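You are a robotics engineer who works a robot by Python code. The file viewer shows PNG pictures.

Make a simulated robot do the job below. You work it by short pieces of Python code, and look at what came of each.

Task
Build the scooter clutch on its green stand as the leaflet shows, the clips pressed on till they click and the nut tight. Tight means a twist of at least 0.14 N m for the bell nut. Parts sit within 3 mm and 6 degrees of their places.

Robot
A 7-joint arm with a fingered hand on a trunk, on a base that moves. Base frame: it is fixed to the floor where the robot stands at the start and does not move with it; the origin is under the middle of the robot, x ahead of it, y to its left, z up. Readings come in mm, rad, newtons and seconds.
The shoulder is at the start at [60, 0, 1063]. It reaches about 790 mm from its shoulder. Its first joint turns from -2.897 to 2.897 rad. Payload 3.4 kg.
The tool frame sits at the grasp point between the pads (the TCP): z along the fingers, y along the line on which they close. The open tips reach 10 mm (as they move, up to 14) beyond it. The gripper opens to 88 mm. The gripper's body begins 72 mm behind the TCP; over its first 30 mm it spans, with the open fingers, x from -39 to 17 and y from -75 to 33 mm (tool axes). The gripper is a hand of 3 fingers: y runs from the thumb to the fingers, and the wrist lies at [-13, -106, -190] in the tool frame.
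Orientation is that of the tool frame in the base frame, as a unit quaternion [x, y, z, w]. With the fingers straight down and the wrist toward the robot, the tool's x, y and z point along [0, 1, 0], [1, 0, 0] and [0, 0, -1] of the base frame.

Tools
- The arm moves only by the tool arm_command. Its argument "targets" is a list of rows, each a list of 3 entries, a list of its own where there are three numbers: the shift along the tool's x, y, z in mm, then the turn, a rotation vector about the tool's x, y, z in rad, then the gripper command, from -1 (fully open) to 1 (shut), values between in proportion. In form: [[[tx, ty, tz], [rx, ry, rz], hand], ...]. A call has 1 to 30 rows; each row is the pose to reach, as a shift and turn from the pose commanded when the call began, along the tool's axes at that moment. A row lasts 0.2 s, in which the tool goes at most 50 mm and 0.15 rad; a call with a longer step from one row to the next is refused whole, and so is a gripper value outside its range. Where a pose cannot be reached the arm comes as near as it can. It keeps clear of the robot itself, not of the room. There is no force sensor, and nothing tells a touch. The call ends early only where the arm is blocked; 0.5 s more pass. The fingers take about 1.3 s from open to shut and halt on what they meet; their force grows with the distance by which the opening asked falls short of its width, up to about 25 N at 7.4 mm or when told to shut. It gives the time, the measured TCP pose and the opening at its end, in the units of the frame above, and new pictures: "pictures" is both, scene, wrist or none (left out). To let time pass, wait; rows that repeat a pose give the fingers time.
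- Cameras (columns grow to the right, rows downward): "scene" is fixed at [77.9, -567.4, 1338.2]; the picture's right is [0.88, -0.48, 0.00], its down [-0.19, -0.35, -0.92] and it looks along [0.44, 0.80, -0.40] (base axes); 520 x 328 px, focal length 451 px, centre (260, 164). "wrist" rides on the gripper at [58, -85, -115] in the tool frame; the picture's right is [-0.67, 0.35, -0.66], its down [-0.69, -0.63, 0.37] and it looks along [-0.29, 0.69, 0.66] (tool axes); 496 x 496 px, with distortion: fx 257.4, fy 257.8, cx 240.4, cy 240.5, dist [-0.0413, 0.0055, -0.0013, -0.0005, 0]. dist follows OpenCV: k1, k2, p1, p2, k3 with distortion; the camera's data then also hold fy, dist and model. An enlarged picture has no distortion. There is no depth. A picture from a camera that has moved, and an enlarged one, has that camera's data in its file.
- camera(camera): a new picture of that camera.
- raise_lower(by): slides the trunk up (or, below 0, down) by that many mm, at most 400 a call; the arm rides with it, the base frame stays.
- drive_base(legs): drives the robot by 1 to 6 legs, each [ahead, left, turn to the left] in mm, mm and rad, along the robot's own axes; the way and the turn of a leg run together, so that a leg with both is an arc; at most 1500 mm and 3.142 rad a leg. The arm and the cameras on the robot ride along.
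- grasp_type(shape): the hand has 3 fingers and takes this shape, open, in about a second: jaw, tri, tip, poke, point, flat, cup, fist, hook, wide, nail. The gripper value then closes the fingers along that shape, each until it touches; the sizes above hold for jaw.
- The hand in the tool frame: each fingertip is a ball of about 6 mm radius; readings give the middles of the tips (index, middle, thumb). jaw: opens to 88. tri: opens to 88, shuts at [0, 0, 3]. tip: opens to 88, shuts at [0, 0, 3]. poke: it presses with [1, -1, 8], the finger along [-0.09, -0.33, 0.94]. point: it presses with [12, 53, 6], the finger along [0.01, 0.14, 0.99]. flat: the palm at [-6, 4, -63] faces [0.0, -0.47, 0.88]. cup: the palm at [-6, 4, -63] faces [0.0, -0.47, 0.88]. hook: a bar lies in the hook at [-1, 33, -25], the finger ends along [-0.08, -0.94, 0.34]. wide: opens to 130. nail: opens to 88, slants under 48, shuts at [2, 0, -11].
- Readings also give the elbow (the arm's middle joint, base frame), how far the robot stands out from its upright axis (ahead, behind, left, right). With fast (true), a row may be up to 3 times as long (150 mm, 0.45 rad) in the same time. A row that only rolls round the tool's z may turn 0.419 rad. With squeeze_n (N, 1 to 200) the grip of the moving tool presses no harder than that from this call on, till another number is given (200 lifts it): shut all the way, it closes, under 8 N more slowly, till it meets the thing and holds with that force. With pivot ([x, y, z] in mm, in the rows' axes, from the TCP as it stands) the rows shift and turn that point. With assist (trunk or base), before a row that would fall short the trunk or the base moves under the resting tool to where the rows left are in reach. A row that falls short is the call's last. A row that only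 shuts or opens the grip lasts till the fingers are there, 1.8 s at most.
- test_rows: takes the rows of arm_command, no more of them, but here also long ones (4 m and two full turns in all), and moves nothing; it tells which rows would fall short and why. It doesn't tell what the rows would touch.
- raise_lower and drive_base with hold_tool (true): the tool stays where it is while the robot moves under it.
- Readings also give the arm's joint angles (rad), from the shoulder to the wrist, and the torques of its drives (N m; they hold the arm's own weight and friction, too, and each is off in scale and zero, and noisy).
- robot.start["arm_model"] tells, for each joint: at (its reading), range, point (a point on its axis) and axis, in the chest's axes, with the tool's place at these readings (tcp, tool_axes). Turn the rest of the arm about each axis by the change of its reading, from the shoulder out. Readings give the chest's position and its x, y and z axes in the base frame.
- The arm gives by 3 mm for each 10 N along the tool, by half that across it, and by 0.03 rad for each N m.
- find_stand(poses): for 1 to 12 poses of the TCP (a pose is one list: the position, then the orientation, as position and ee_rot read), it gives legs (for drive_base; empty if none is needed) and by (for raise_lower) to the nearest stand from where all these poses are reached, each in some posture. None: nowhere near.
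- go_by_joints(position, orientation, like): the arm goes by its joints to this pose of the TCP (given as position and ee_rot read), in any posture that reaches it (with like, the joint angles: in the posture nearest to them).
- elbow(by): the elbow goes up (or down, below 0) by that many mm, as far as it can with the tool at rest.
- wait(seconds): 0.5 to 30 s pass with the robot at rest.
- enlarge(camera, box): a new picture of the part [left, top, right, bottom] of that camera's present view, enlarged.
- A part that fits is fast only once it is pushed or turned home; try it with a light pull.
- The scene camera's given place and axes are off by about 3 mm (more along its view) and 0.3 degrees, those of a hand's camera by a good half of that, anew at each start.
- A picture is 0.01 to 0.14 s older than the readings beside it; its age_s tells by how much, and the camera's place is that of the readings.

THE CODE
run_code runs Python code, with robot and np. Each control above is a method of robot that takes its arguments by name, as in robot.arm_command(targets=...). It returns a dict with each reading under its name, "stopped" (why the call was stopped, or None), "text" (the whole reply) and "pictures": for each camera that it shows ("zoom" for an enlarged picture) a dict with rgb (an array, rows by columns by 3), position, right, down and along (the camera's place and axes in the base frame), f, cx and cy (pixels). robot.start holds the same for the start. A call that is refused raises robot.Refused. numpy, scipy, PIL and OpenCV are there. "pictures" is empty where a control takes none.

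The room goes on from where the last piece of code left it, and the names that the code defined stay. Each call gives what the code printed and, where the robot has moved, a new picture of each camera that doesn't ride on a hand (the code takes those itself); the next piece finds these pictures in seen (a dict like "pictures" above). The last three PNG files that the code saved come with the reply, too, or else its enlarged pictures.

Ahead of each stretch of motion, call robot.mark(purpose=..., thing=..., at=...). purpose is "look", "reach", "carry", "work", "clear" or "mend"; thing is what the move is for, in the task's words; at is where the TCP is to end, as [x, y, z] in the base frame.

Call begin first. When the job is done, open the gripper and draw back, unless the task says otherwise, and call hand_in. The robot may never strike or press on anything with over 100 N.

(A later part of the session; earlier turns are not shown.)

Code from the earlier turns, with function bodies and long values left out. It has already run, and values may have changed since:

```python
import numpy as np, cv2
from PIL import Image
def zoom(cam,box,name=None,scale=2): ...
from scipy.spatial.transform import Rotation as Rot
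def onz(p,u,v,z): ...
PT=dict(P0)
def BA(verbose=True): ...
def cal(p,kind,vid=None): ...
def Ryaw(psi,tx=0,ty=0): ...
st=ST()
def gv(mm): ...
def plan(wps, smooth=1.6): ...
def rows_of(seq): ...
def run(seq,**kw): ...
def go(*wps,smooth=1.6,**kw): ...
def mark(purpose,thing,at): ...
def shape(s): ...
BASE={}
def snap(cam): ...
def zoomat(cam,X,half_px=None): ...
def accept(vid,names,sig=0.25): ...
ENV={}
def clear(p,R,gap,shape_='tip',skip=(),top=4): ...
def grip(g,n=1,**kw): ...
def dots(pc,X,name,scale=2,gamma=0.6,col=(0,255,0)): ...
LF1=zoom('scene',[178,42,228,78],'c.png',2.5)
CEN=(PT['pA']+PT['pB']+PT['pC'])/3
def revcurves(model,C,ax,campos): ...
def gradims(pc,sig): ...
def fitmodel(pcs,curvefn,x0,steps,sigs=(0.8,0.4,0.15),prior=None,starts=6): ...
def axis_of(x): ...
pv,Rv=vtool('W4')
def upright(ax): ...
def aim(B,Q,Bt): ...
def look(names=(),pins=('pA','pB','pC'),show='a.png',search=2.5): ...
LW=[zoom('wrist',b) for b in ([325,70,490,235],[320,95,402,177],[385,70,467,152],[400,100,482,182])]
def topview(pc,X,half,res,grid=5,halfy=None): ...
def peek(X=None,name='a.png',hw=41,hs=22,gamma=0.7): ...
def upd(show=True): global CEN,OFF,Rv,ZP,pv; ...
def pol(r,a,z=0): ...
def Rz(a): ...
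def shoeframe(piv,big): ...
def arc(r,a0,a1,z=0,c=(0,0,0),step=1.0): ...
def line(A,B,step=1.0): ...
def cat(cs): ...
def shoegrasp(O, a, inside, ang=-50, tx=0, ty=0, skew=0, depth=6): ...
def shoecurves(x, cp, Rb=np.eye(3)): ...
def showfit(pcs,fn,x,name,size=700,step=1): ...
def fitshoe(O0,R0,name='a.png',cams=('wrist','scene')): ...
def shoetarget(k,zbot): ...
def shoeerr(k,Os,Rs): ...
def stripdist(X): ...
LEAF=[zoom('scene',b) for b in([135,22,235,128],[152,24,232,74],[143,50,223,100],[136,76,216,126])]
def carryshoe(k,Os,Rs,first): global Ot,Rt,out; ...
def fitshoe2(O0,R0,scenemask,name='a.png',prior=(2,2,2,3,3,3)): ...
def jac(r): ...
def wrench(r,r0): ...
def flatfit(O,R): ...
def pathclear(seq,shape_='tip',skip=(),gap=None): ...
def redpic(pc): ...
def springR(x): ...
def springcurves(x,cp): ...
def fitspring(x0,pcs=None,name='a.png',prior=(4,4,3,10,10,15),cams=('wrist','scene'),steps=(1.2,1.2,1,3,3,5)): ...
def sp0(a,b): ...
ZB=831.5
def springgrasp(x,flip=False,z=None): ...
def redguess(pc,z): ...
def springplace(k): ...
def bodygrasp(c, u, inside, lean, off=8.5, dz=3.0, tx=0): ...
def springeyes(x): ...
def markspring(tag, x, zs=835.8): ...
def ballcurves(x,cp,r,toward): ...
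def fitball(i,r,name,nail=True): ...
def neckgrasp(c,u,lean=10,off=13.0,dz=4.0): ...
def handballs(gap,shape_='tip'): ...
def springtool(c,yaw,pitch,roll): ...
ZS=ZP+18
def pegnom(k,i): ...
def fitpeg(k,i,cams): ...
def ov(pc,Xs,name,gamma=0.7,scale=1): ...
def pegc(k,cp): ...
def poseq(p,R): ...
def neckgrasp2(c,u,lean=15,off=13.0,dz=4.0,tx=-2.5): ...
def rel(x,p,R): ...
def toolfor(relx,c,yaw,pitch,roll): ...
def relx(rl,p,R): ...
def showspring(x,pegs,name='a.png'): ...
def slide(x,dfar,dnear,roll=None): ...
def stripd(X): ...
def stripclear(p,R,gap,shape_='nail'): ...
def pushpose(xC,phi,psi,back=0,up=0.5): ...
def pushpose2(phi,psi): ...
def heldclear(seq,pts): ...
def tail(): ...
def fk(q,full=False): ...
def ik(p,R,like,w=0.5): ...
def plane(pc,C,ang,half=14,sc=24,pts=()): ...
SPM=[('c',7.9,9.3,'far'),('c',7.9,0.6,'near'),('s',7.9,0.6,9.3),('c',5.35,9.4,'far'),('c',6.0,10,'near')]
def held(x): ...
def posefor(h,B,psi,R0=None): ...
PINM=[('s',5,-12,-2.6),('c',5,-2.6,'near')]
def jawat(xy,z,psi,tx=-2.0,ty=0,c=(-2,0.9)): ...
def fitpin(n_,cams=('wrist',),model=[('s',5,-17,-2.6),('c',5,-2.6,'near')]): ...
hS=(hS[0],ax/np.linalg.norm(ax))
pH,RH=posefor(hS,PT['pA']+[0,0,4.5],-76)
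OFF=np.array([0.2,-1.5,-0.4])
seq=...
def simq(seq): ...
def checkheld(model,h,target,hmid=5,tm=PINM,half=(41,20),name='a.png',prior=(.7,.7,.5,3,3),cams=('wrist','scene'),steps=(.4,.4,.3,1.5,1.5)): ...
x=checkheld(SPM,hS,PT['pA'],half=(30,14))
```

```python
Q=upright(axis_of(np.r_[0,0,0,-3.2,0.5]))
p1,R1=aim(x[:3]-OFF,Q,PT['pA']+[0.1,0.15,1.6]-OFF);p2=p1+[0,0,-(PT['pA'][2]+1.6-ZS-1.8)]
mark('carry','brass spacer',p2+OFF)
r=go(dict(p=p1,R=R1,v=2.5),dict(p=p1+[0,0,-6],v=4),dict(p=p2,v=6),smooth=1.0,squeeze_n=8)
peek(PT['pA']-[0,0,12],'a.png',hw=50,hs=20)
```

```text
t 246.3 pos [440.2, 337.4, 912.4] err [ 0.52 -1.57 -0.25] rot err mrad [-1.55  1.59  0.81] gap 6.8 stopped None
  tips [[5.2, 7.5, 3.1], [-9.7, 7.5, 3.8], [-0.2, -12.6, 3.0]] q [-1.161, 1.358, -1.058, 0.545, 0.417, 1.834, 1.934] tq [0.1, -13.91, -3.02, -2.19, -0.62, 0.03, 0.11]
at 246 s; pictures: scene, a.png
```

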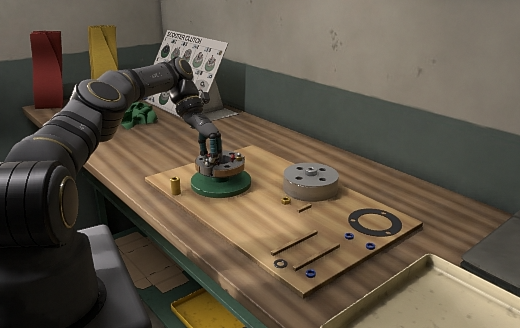

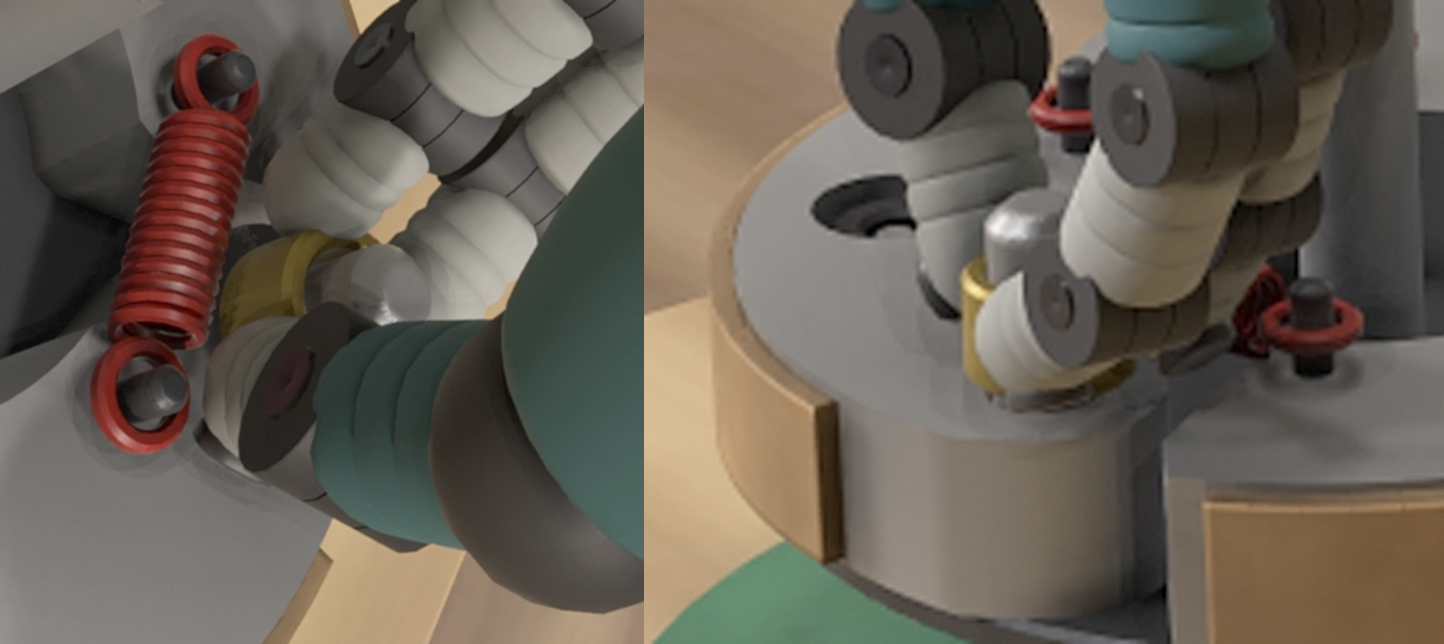

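```python
ENV['spA']=(PT['pA'][:2].copy(),8,ZS+10)
mark('clear','brass spacer',st.p+[0,0,24])
o=pol(1.2,-153,0)
r=run([(st.p+o*.5,st.R,gv(12)),(st.p+o,st.R,gv(19)),(st.p+o,st.R,gv(19))],squeeze_n=8)
peek(PT['pA']-[0,0,12],'a.png',hw=50,hs=20)
RC=(PT['ringh1']+PT['ringh2']+PT['ringh3'])/3;print(RC,[ (np.round(np.linalg.norm((PT[k]-RC)[:2]),2),np.round(np.degrees(np.arctan2(*(PT[k]-RC)[1::-1])),1),PT[k][2]) for k in('ringh1','ringh2','ringh3')])
ps=cal(zoomat('scene',RC,36),'scene');dots(ps,[],'b.png',scale=2.4,gamma=0.55)
print(type(LEAF),type(LW),type(LF1))
```

```text
t 247.7 pos [439.3, 336.7, 912.8] err [ 0.69 -1.73  0.15] rot err mrad [-3.53  1.35  0.86] gap 17.5 stopped None
  tips [[5.3, 14.4, 3.0], [-9.7, 15.9, 4.7], [-0.5, -15.4, 2.5]] q [-1.175, 1.349, -1.059, 0.572, 0.415, 1.824, 1.929] tq [0.12, -14.28, -2.95, -2.64, -0.43, 0.2, 0.05]
[692.71  39.45 832.9 ] [(np.float64(45.96), np.float64(143.7), np.float64(832.870677447172)), (np.float64(45.97), np.float64(23.8), np.float64(832.9111074940597)), (np.float64(46.01), np.float64(-96.3), np.float64(832.9037439159108))]
<class 'list'> <class 'list'> <class 'dict'>
at 248 s; pictures: scene, a.png, b.png
```

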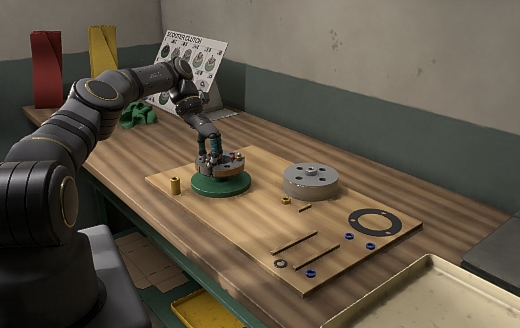

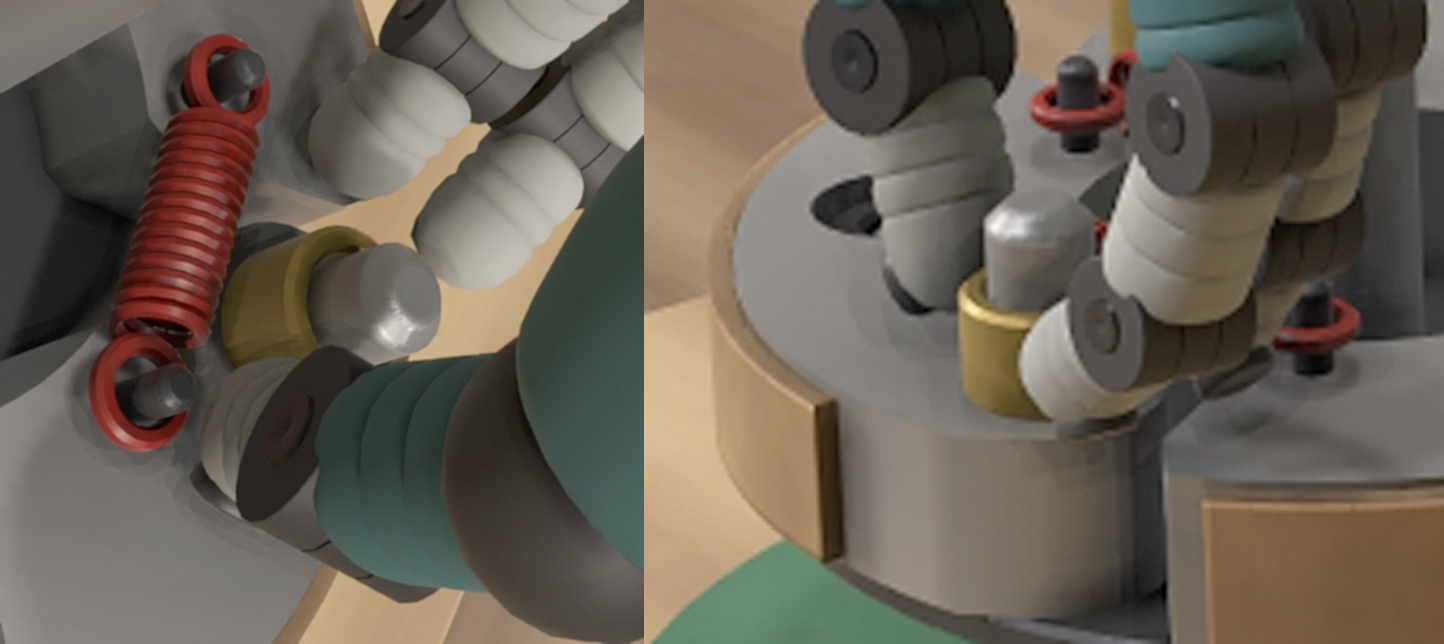

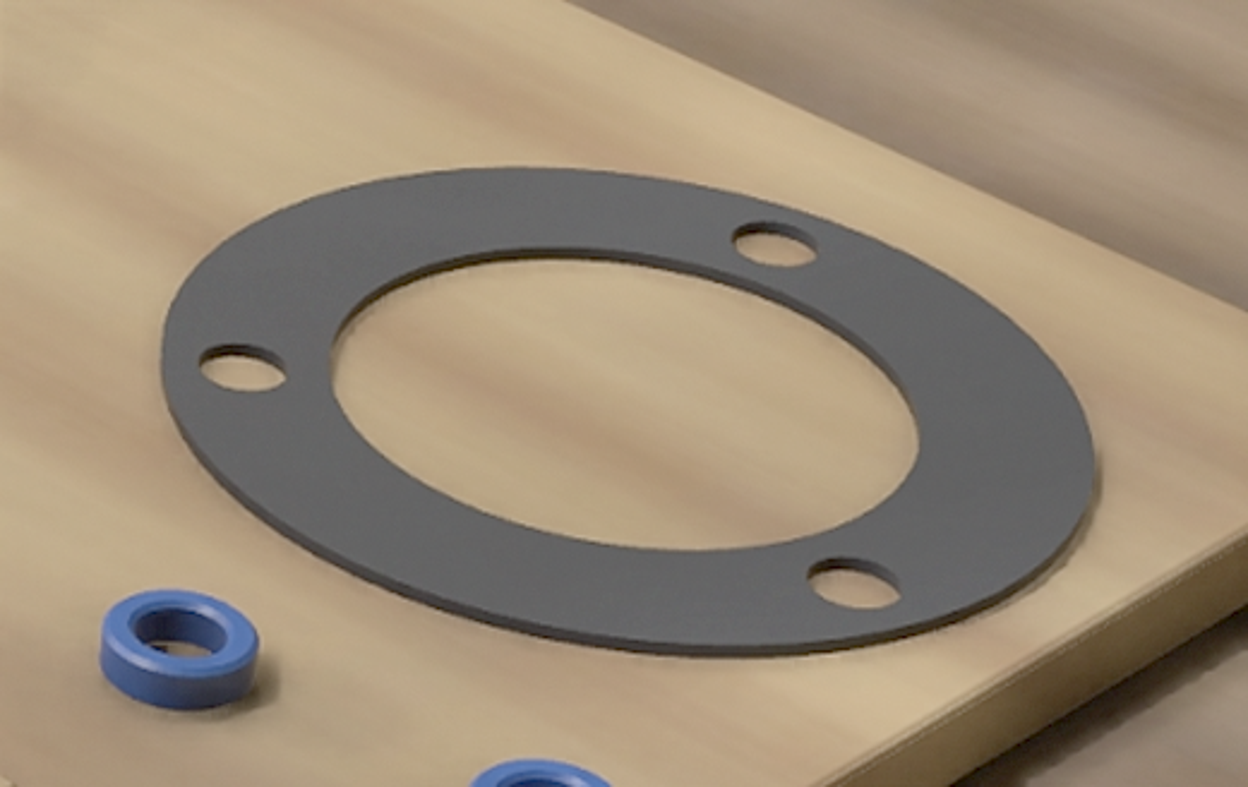

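```python
RINGM=[('c',57,1.5,'far'),('c',57,0,'near'),('c',34,1.5,'near'),('c',34,0,'far')]
def ringcurves(x,cp,ro=57,ri=34,th=1.5):
    # x: centre of underside, yaw of first hole, tilt toward x,y
    ax=axis_of(np.r_[x[:3],x[4:6]]);ax/=np.linalg.norm(ax);U=upright(ax).T
    out=[revcurves([('c',ro,th,'far'),('c',ro,0,'near'),('c',ri,th,'near'),('c',ri,0,'far')],np.array(x[:3]),ax,cp)]
    for k in range(3): out.append(revcurves([('c',5.5,th,'near'),('c',5.5,0,'far')],np.array(x[:3])+U@pol(46,x[3]+120*k,0),ax,cp))
    return np.concatenate([o[0] for o in out]),np.concatenate([o[1] for o in out])
ps=cal(zoomat('scene',RC,43),'scene')
fn=lambda z,cp:ringcurves(np.r_[z[0],z[1],ZB,z[2],0,0],cp,z[3],z[4],z[5])
z,s=fitmodel([ps],fn,[RC[0],RC[1],23.7,57,34,1.5],[.7,.7,.7,.5,.5,.3],prior=np.array([2,2,2,2,2,1.]));print(z,s)
ov(ps,[(fn(z,np.array(ps['position']))[0],(0,255,0))],'a.png',scale=2.4)
NP=np.array([2.0,-0.7,-3.5])
def ringgrasp(a,tx=-1.8):
    R=Ryaw(a,tx);return np.r_[RC[:2],ZB]+pol(45.5,a,0)-R@NP,R
pg,Rg=ringgrasp(-36.3);print(pg,ik(pg,Rg,np.array([-0.3,1.3,-0.5,0.5,0.3,0.7,0.7]),w=0.05))
for tilt in (0,6,10,14):
    R=Ryaw(27.1,-1.8+tilt);p=np.r_[CEN[:2],0]+pol(45.5,27.1,913.5-22.5*np.sin(np.radians(tilt))-1)-R@NP
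    print(tilt,clear(p,R,16,'nail',top=2),clear(p,R,24,'nail',top=1),ik(p,R,np.array([-0.8,0.6,-0.2,1.5,0.3,0.4,0]))[0])
```

```text
[692.92  39.58  23.83  56.25  35.23   1.12] 0.4752122805670711
[728.85  10.43 828.02] (array([-0.18,  1.54, -0.56,  0.24,  0.04,  0.91,  0.91]), np.float64(0.3740404955057569))
0 [(-7.0, 'thumb', 'shaft'), (18.1, 'index', 'pb')] [(-7.6, 'thumb', 'shaft')] [-0.97  0.78 -0.38  1.39  0.21  0.36  0.14]
6 [(-3.0, 'thumb', 'shaft'), (14.8, 'index', 'pb')] [(-4.4, 'thumb', 'shaft')] [-0.92  0.83 -0.34  1.26  0.19  0.53  0.14]
10 [(-0.1, 'thumb', 'shaft'), (12.6, 'index', 'pb')] [(-3.4, 'thumb', 'shaft')] [-0.88  0.87 -0.32  1.16  0.19  0.65  0.14]
14 [(1.7, 'thumb', 'shaft'), (10.5, 'index', 'pb')] [(-2.2, 'thumb', 'shaft')] [-0.85  0.93 -0.3   1.04  0.19  0.77  0.14]
at 248 s; pictures: a.png
```

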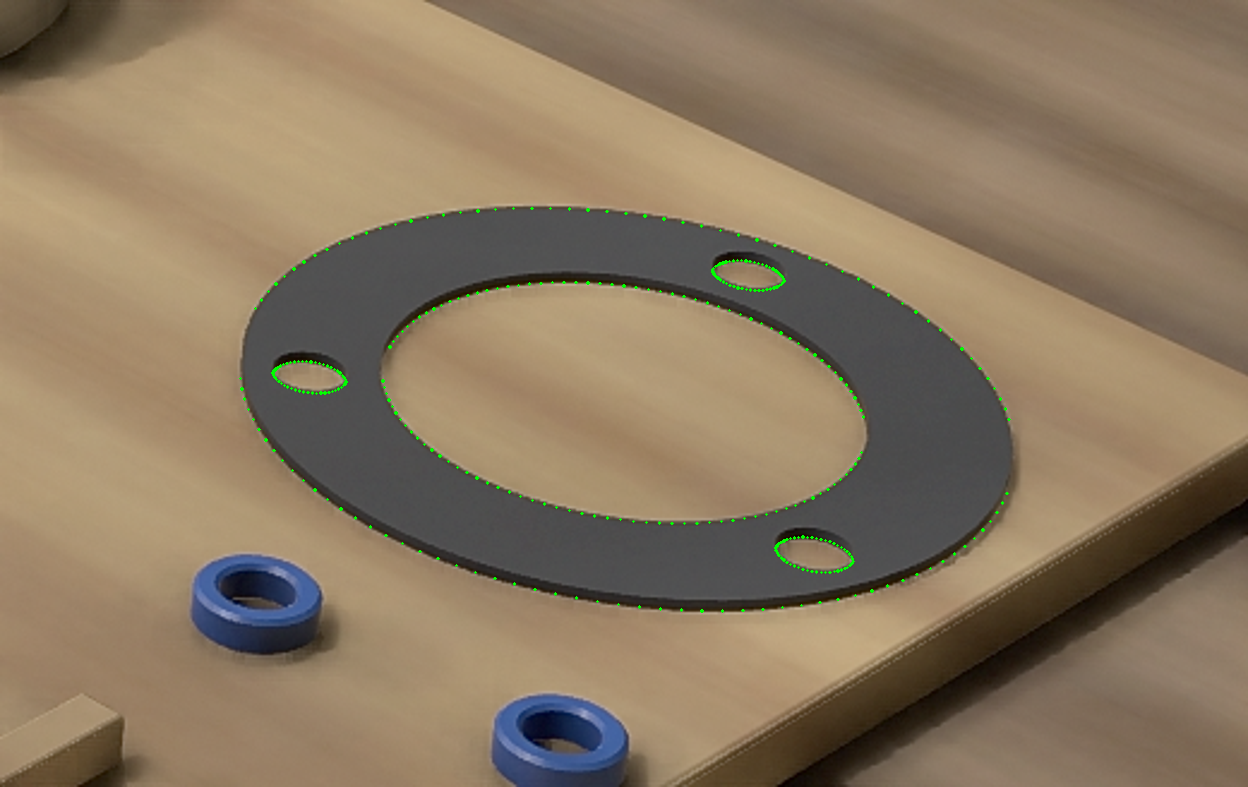

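```python
RC=np.r_[z[:2],ZB]*0.5+np.r_[RC[:2],ZB]*0.5
def ringgrasp(a,tx=-1.8):
    R=Ryaw(a,tx);return np.r_[RC[:2],ZB]+pol(45.7,a,0)-R@NP,R
pg,Rg=ringgrasp(-36.2);OFF=np.array([0.5,-1.6,-0.3])
seq=plan([dict(p=st.p+[0,0,10],v=9),dict(p=st.p+[-2,-5,28],v=18),dict(p=[470,255,942],R=Ryaw(-62,-2),v=45),dict(p=pg-OFF+[-22,10,62],R=Rg,g=gv(45),v=48)])
print(len(seq),pathclear(seq[2:],'jaw'));print(robot.test_rows(targets=rows_of(seq+[(pg-OFF+[0,0,12],Rg,0),(pg-OFF+[0,0,-1],Rg,0),(pg-OFF+[3,0,-1],Rg,0),(pg-OFF+[6,0,-1],Rg,0),(pg-OFF+[10,0,-1],Rg,0)]))['text'])
```

```text
13 [(10.0, 'thumb', 'pA', 0), (28.7, 'thumb', 'pA', 1), (50.3, 'thumb', 'pa', 2)]
would fall short: row 16, 17, 18 (row 16: the arm is stretched; short by 5.0 mm and 0.0 rad; no clear posture reaches the last pose from here; it does with the base 100.0 mm ahead and 0.0 to the left; it does with the tool turned by [0.419, -0.314, 0.017] rad about the base axes; with assist the robot looks for a place from which the rows are in reach)
fingertips at the last pose, as now bent (base frame): [[755.0, 7.0, 824.0], [746.0, -7.0, 823.0], [726.0, 20.0, 823.0]]
at 248 s; pictures: scene
```

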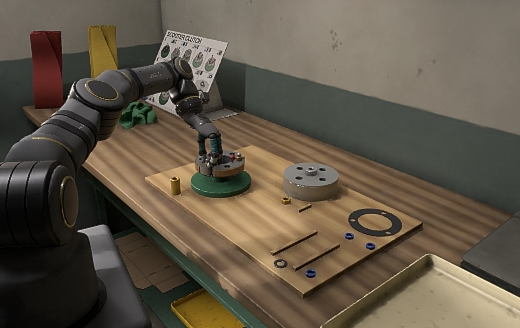

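```python
snap('scene');b=cal(BASE['scene'],'scene')
p=cal(zoom('scene',[0,110,346,328]),'scene');dots(p,[],'a.png',scale=2.4,gamma=0.55)
print(robot.start['text'][:1500])
```

```text
clock: 0.0
position: [309.8, -141.0, 1160.6]
ee_rot: [0.707, 0.707, 0.001, 0.0]
finger_gap: 87.5
shape: jaw
fingertips: [[4.5, 49.3, 1.8], [-8.4, 50.2, 2.9], [0.0, -50.1, 0.4]]
joint angles: [-0.073, -0.656, -0.532, 2.053, -0.049, 1.077, -0.45]
joint torques: [0.07, 0.54, 2.13, -4.92, 0.18, -0.36, 0.06]
elbow: [-72.9, -24.4, 1286.3]
trunk travel left (down, up): [-536.0, 54.0]
robot x, y, heading: [1.6, -1.0, -0.001]
stands out: [373.0, 245.0, 257.0, 236.0]
chest position: [-0.4, 0.6, 1062.1]
chest axes: [[1.0, 0.0, 0.0009], [0.0, 1.0, -0.0003], [-0.0009, 0.0003, 1.0]]
at 248 s; pictures: a.png
```

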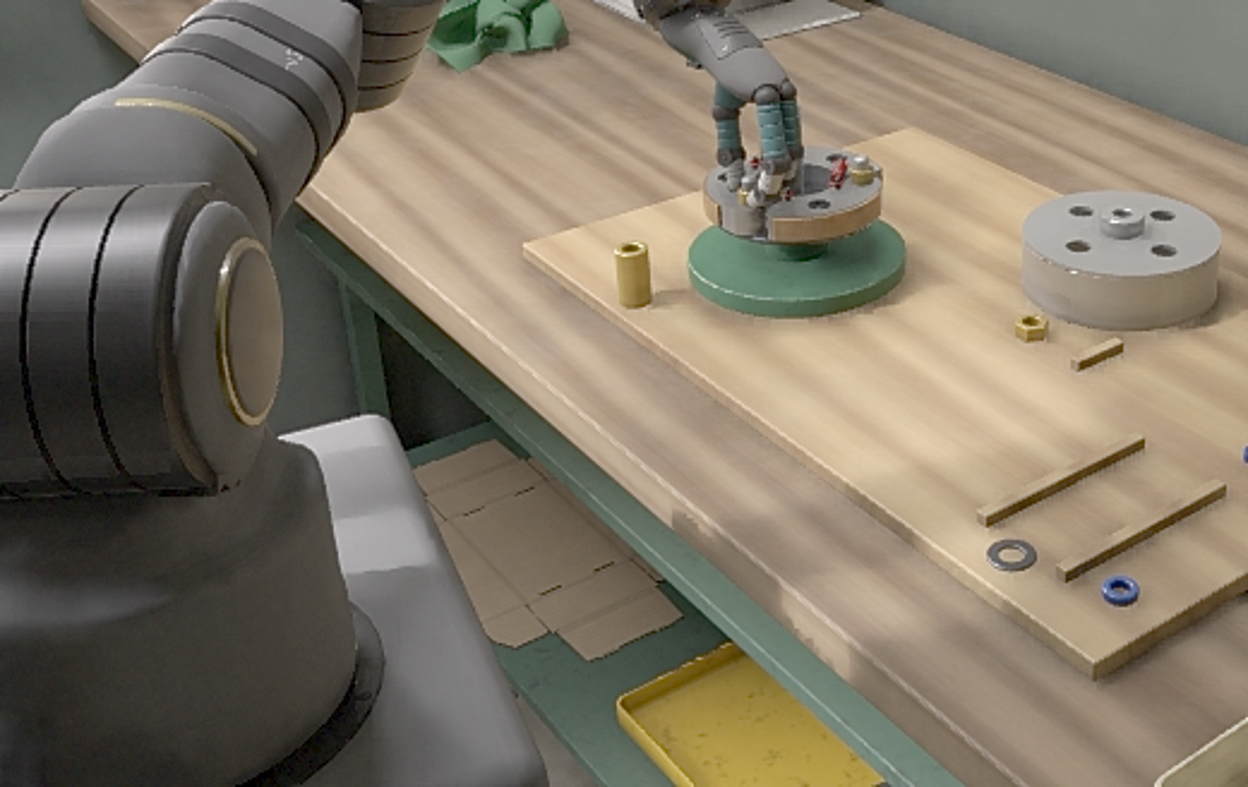

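```python
for u,v in((315,187),(600,440),(1010,780)): print('bench',onz(p,u/2.4,v/2.4,820))
for z_ in(860,880,900):
    print([np.round(onz(p,u/2.4,v/2.4,z_)) for u,v in((385,420),(540,765))])
for z_ in(150,200,250,300): print('shelf',[np.round(onz(p,u/2.4,v/2.4,z_)) for u,v in((510,690),(600,787))])
```

```text
bench [211.75 693.85 820.  ]
bench [294.17 232.96 820.  ]
bench [ 365.19 -112.41  820.  ]
[array([180., 247., 860.]), array([181., -50., 860.])]
[array([176., 212., 880.]), array([176., -72., 880.])]
[array([172., 178., 900.]), array([172., -94., 900.])]
shelf [array([337., 846., 150.]), array([378., 665., 150.])]
shelf [array([326., 786., 200.]), array([365., 613., 200.])]
shelf [array([316., 727., 250.]), array([352., 561., 250.])]
shelf [array([305., 667., 300.]), array([340., 509., 300.])]
at 248 s; pictures: none, as the robot has not moved
```

```python
seq=plan([dict(p=st.p+[0,0,10],v=9),dict(p=st.p+[-2,-5,28],v=18),dict(p=[470,255,942],R=Ryaw(-62,-2),v=45),dict(p=pg-OFF+[-45-6,4,52],R=Rg,g=gv(50),v=48)])
print(pathclear(seq[2:],'jaw'))
mark('reach','ring plate',pg)
r=run(seq);r0=r
r=robot.drive_base(legs=[[45,0,0]]);print(r['text'])
print(np.array(r['position'])-r0['position'],r0['robot x, y, heading'],r['robot x, y, heading'],Rot.from_matrix(Rot.from_quat(r['ee_rot']).as_matrix()@Rot.from_quat(r0['ee_rot']).as_matrix().T).as_rotvec())
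```

```text
[(9.6, 'thumb', 'pA', 0), (25.9, 'thumb', 'pA', 1), (48.5, 'thumb', 'pa', 2)]
t 251.1 pos [678.0, 14.6, 881.3] err [ 0.33 -1.43  0.98] rot err mrad [-4.6   0.21  3.45] gap 50.6 stopped None
  tips [[5.1, 30.6, 2.7], [-9.2, 30.2, 4.2], [0.2, -32.3, 3.4]] q [-0.553, 1.134, -0.82, 1.08, 0.332, 0.635, 0.709] tq [0.23, -13.85, -3.43, -3.59, -0.18, -0.42, 0.03]
clock: 252.3
position: [724.8, 15.6, 879.8]
ee_rot: [0.891, 0.454, 0.006, 0.016]
finger_gap: 50.6
shape: jaw
fingertips: [[5.1, 30.6, 2.7], [-9.2, 30.2, 4.2], [0.2, -32.3, 3.4]]
joint angles: [-0.553, 1.134, -0.82, 1.08, 0.332, 0.635, 0.709]
joint torques: [0.12, -13.3, -3.72, -3.95, -0.16, -0.35, 0.06]
elbow: [327.7, 105.5, 1150.0]
trunk travel left (down, up): [-536.0, 54.0]
robot x, y, heading: [47.8, -1.7, -0.003]
stands out: [724.0, 261.0, 258.0, 237.0]
chest position: [45.6, 0.1, 1063.0]
chest axes: [[1.0, -0.0002, -0.0004], [0.0002, 1.0, -0.0008], [0.0004, 0.0008, 1.0]]
[46.8  1.  -1.5] [1.6, -1.0, -0.001] [47.8, -1.7, -0.003] [0. 0. 0.]
at 252 s; pictures: scene
```

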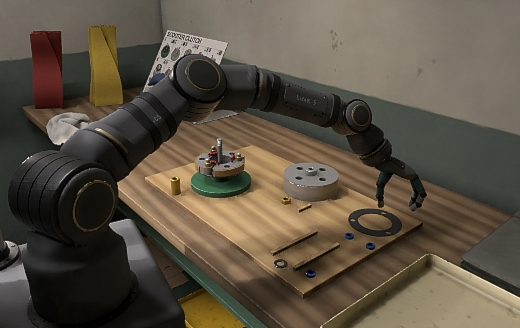

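```python
st.p=st.p+[46.0,0,0];st.last=r
shape('nail')
ph=pg+[0,0,11]-OFF
seq=plan([dict(p=ph+[-1,1,18],g=gv(32),v=14,n=3),dict(p=ph,v=12)])
r=run(seq)
look(['ringh1','ringh2','ringh3','clip2','clip3','bellh4','bellh2'],pins=(),show='a.png')
peek(pg,'b.png',hw=110,hs=40)
```

```text
t 253.2 pos [724.6, 15.6, 879.9] err [ 0.93 -0.43 -0.42] rot err mrad [-4.6   0.21  3.45] gap 78.3 stopped None
  tips [[0.9, 45.2, 3.4], [-7.0, -2.4, -34.9], [0.9, -48.2, 0.5]] q [-0.553, 1.134, -0.82, 1.08, 0.332, 0.635, 0.709] tq [0.09, -13.52, -3.65, -3.91, -0.13, -0.33, 0.08]
t 255.2 pos [728.9, 10.4, 838.6] err [ 0.23 -1.63 -0.72] rot err mrad [-4.6   0.21  3.45] gap 32.0 stopped None
  tips [[1.4, 21.1, -10.9], [-7.7, -2.0, -40.2], [0.7, -24.0, -10.8]] q [-0.517, 1.23, -0.796, 1.03, 0.342, 0.586, 0.738] tq [0.09, -13.99, -3.65, -3.54, -0.12, -0.41, 0.06]
W61 {'ringh1': [-0.2, 0.6], 'ringh2': [-0.8, 0.5], 'ringh3': [-1.0, 0.2], 'clip3': [-1.0, 0.4]}
at 255 s; pictures: scene, a.png, b.png
```

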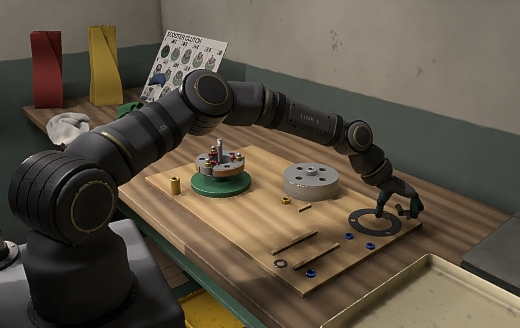

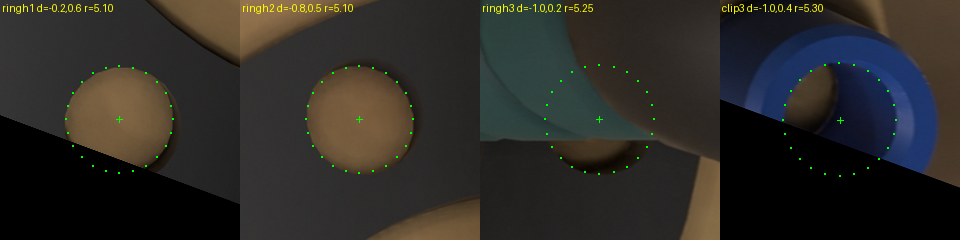

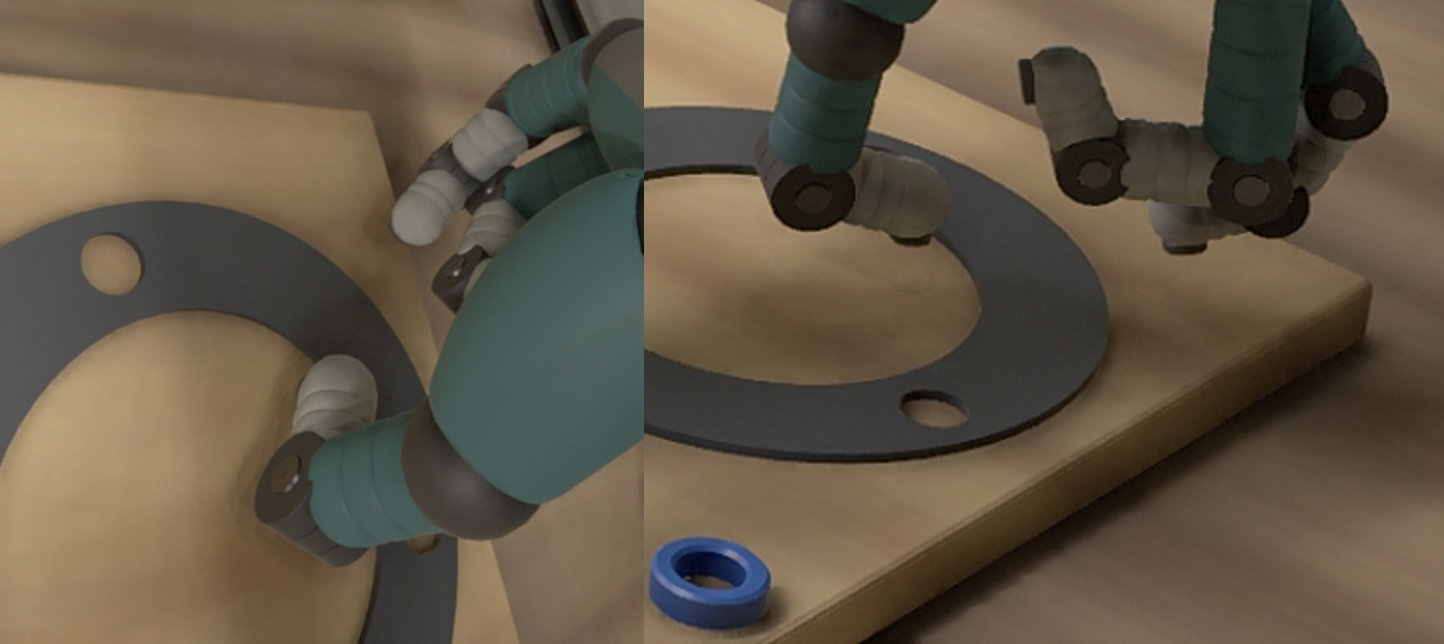

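```python
pw=cal(zoomat('wrist',RC+[15,15,0],130),'wrist',st.vid);ps=cal(zoomat('scene',RC+[20,-10,0],43),'scene')
fn=lambda z,cp:ringcurves(np.r_[z[0],z[1],ZB,z[2],0,0],cp,56.4,35.05,1.4)
zw,s=fitmodel([pw],fn,[RC[0],RC[1],23.7],[.7,.7,.7],prior=np.array([2,2,2]));print(zw,s)
upd();RCw=np.r_[zw[:2],ZB]
T=[(pv+Rv@np.array(t))*[1,1,0]+[0,0,ZB] for t in st.last['fingertips']][::2];print([np.linalg.norm((t-RCw)[:2]) for t in T])
circ=lambda C,r_:np.array([C+pol(r_,a,0) for a in range(0,360,20)])
ov(pw,[(fn(zw,np.array(pw['position']))[0][::2],(0,255,0))]+[(circ(t,4),(255,0,255)) for t in T],'a.png',scale=2)
ov(ps,[(fn(zw,np.array(ps['position']))[0][::2],(0,255,0))]+[(circ(t,4),(255,0,255)) for t in T],'b.png',scale=2.2)
```

```text
[692.18  39.99  23.5 ] 0.23510305733940356
OFF [-0.46 -1.1   0.17] rot [0.01 2.01 1.07] CEN [477.92 359.5  917.79]
[np.float64(66.99779279995133), np.float64(21.968150040797752)]
at 255 s; pictures: a.png, b.png
```

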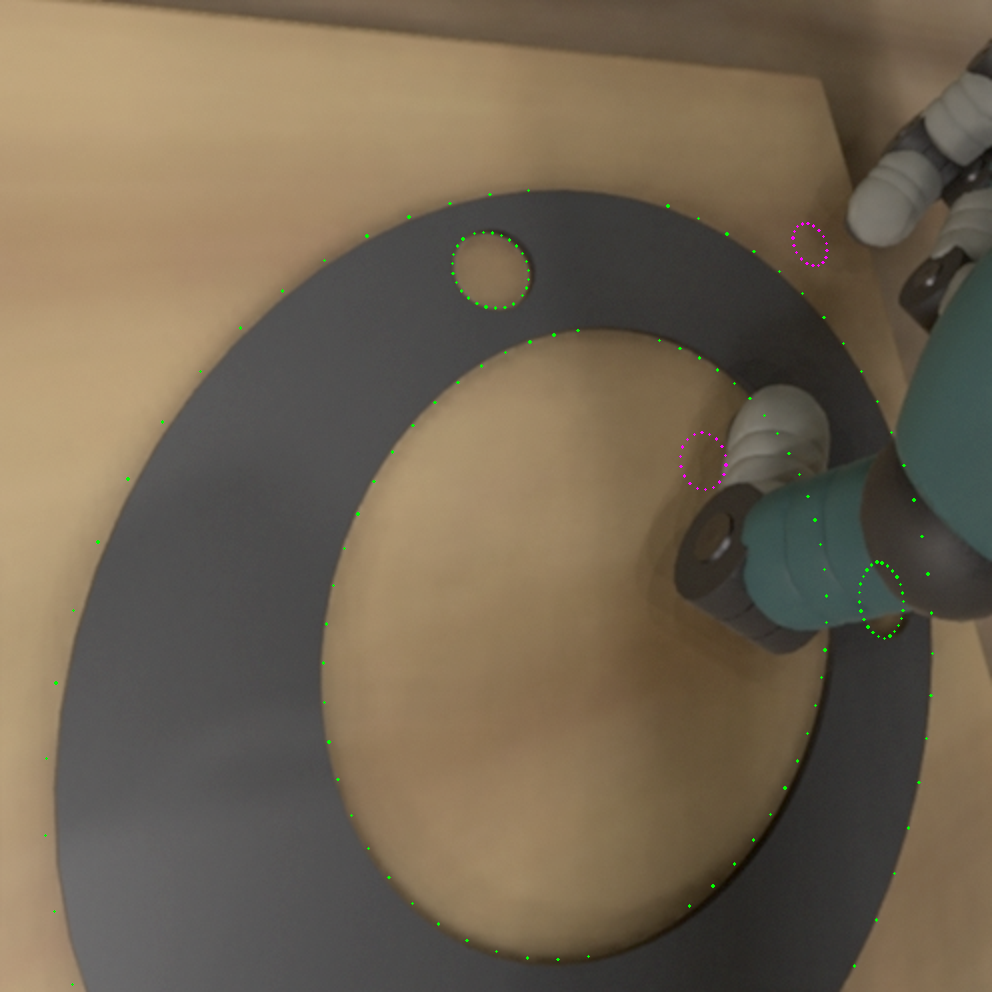

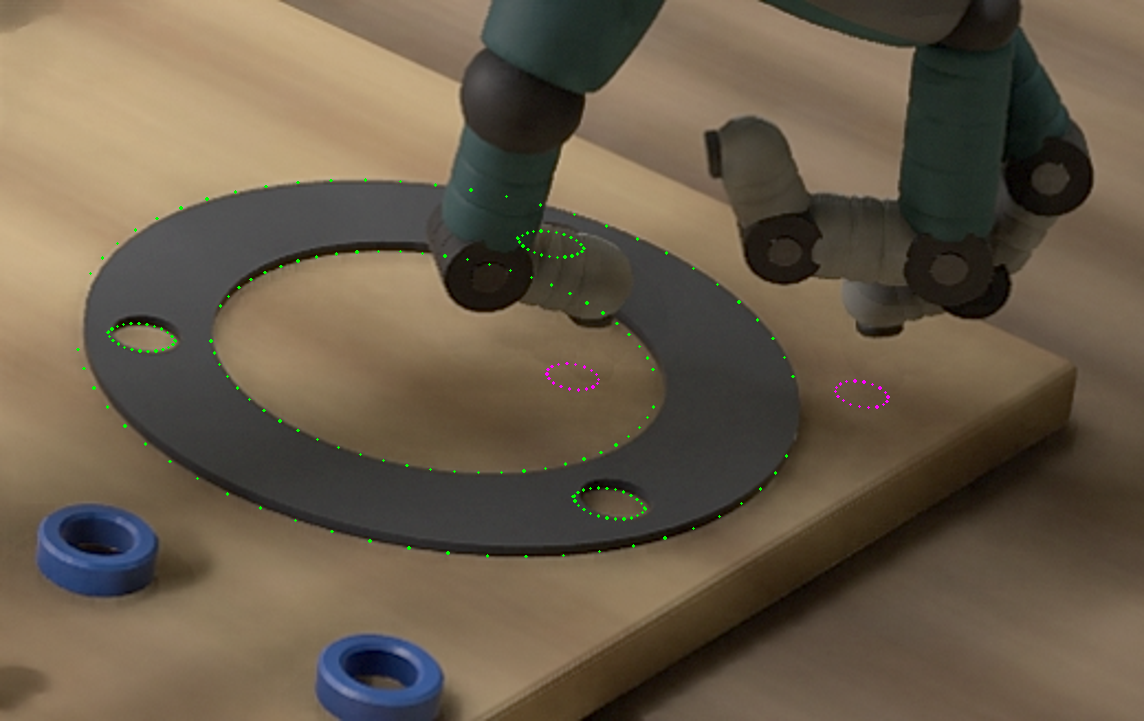

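```python
RC=RCw.copy();Rg=Ryaw(-36.4,-1.2);pg=RC+pol(45.5,-36.4,0)-Rg@np.array([1.8,-1.0,-3.5])+[0,0,-0.7]
print(pg,pv)
r=go(dict(p=pg-OFF+[0,0,4],R=Rg,v=7),dict(p=pg-OFF,v=4),smooth=1.0)
r=grip(1,squeeze_n=10)
peek(pg+[0,0,5],'a.png',hw=50,hs=18)
```

```text
[728.6   10.91 827.32] [728.2   10.93 839.5 ]
t 256.5 pos [729.5, 11.4, 827.5] err [ 0.44 -0.61  0.35] rot err mrad [-4.55  1.61  5.17] gap 32.0 stopped None
  tips [[0.9, 22.2, -11.1], [-7.7, -2.0, -40.2], [1.3, -23.4, -11.4]] q [-0.503, 1.258, -0.785, 1.009, 0.346, 0.583, 0.744] tq [0.37, -13.6, -3.37, -3.33, -0.15, -0.4, 0.02]
t 258.9 pos [729.6, 11.5, 828.0] err [ 0.54 -0.51  0.85] rot err mrad [-4.55  1.61  5.17] gap 13.0 stopped None
  tips [[2.8, 12.0, -10.1], [-7.2, -3.4, -48.2], [2.3, -16.3, -10.8]] q [-0.503, 1.258, -0.785, 1.007, 0.346, 0.583, 0.745] tq [-0.46, -11.69, -2.32, -3.19, 0.02, -0.07, 0.07]
at 259 s; pictures: scene, a.png
```

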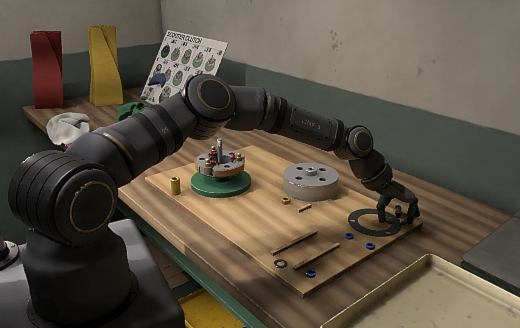

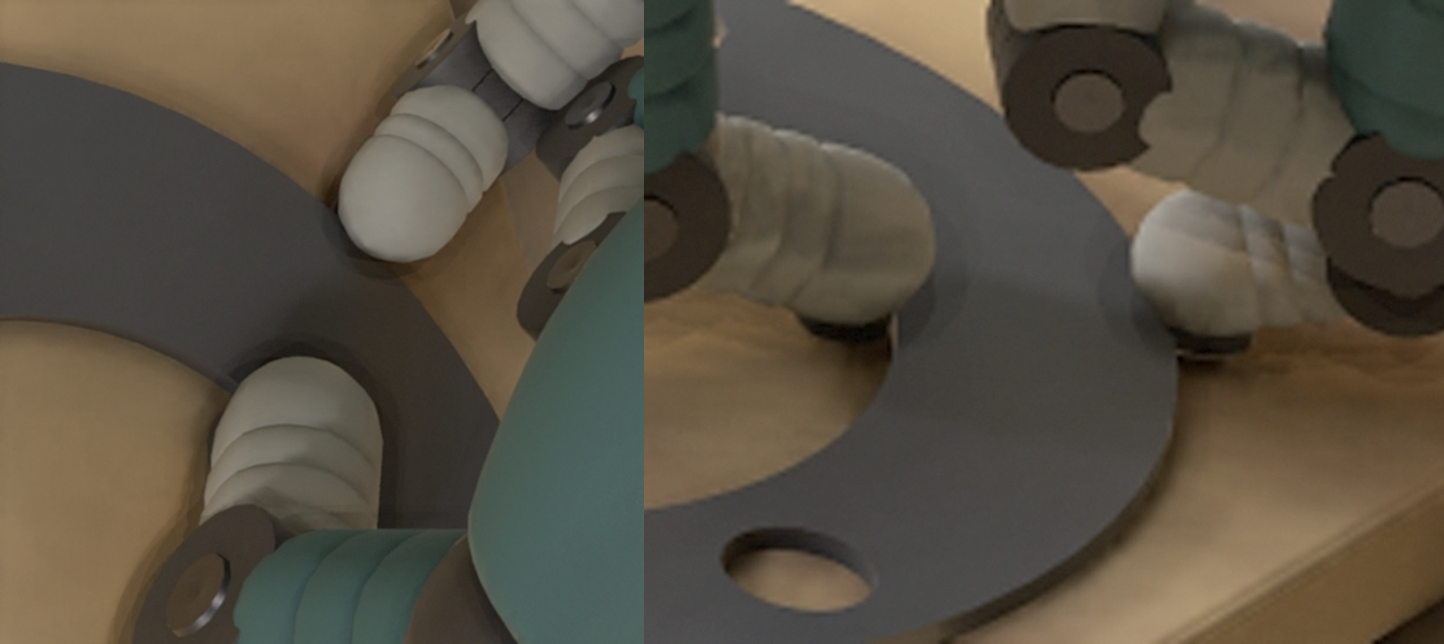

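```python
mark('carry','ring plate',st.p+[0,0,14])
r=run([(st.p+[0,0,3],st.R,1),(st.p+[0,0,8],st.R,1),(st.p+[0,0,14],st.R,1)],squeeze_n=10)
peek(pg+[0,0,15],'a.png',hw=50,hs=18)
ps=cal(zoomat('scene',RC+[10,-5,8],43),'scene');dots(ps,[],'b.png',scale=2.2,gamma=0.6)
```

```text
t 260.0 pos [729.0, 11.4, 839.6] err [-0.06 -0.61 -1.55] rot err mrad [-4.55  1.61  5.17] gap 12.1 stopped None
  tips [[3.8, 10.7, -10.1], [-6.8, -2.9, -49.3], [2.4, -16.6, -10.4]] q [-0.51, 1.23, -0.789, 1.019, 0.339, 0.599, 0.737] tq [-0.14, -14.72, -3.88, -3.94, -0.19, -0.31, 0.06]
at 260 s; pictures: scene, a.png, b.png
```

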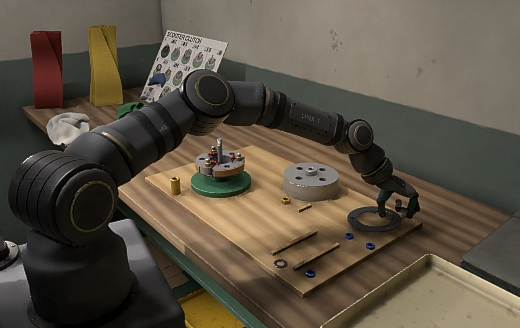

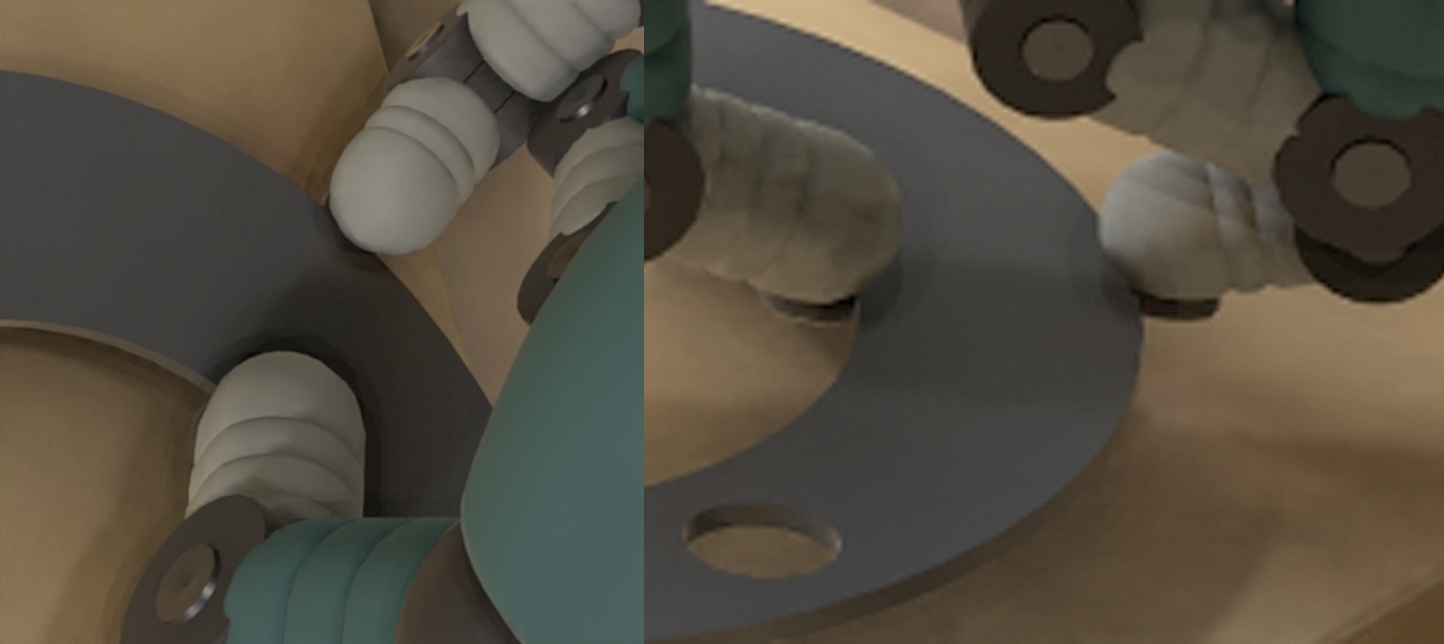

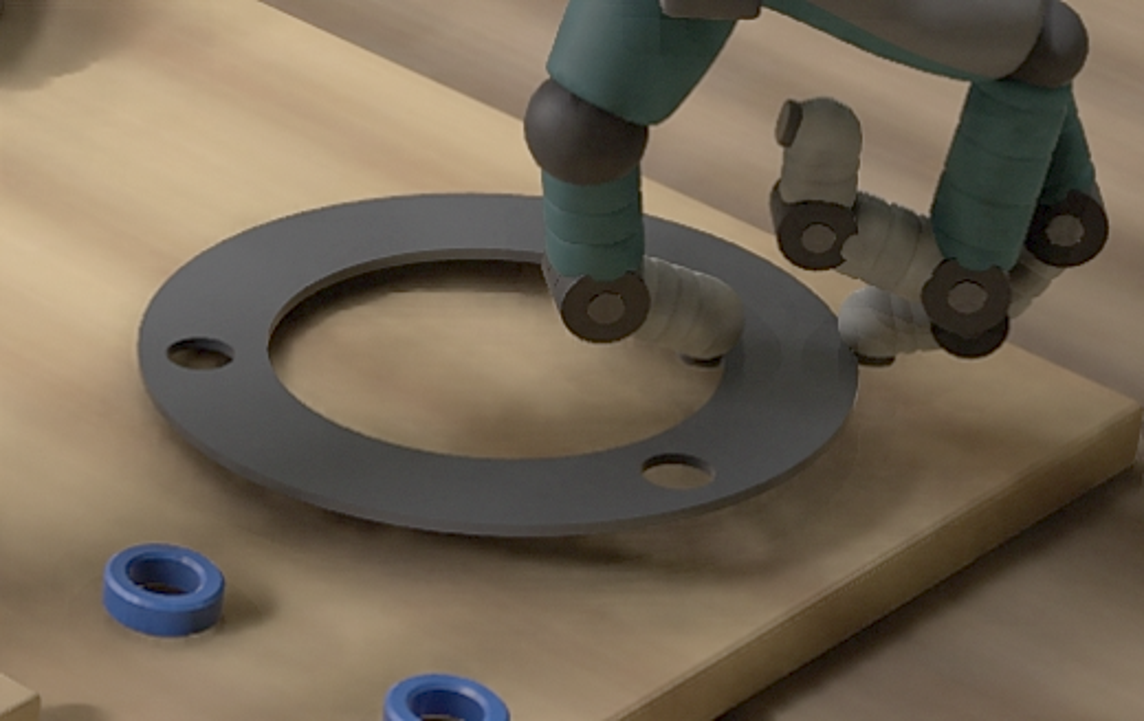

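```python
def fitring(x0,cams=('wrist','scene'),name='a.png',prior=(3,3,3,4,6,6),steps=(1,1,1,1,2,2),hw=150,hs=43,extra=()):
    pcs={c:cal(zoomat(c,np.array(x0[:3]),hf),c,st.vid if c=='wrist' else None) for c,hf in(('wrist',hw),('scene',hs))}
    fn=lambda x,cp:ringcurves(x,cp,56.05,35.05,1.45)
    x,s=fitmodel([pcs[c] for c in cams],fn,x0,steps,prior=np.array(prior),sigs=(1.5,.7,.3),starts=5)
    ims=[ov(pcs[c],[(fn(x,np.array(pcs[c]['position']))[0][::2],(0,255,0))]+[(revcurves(PINM,PT[k],[0,0,1],np.array(pcs[c]['position']))[0][::2],(255,0,255)) for k in extra],None,scale=sc,gamma=0.6) for c,sc in(('wrist',1.32),('scene',2))]
    im=Image.new('RGB',(ims[0].width+900,656));im.paste(ims[0],(0,0));im.paste(ims[1].crop((70,0,970,656)),(ims[0].width,0));im.save(name)
    print('ring',x,'%.2f'%s);return x
def ringR(x): return upright(axis_of(np.r_[x[:3],x[4:6]])).T@Rz(x[3])
look(['clip3'],pins=(),show=None);upd()
xr=fitring(np.r_[RC+[-1,1,7],23.6,-5,4])
print('lowest',min((xr[:3]+ringR(xr)@pol(56,a,0))[2] for a in range(0,360,10))-ZB,'tilt in hand axes',Rz(-36.4).T@np.r_[xr[4:6],0])
```

```text
W62 {'clip3': [-0.8, -0.1]}
OFF [-0.59 -0.46 -0.68] rot [-6.6   0.77  6.43] CEN [477.92 359.5  917.79]
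ring [690.78  41.24 838.95  24.58  -2.28   4.88] 0.27
lowest 2.1921775348106394 tilt in hand axes [-4.73  2.58  0.  ]
at 260 s; pictures: a.png
```

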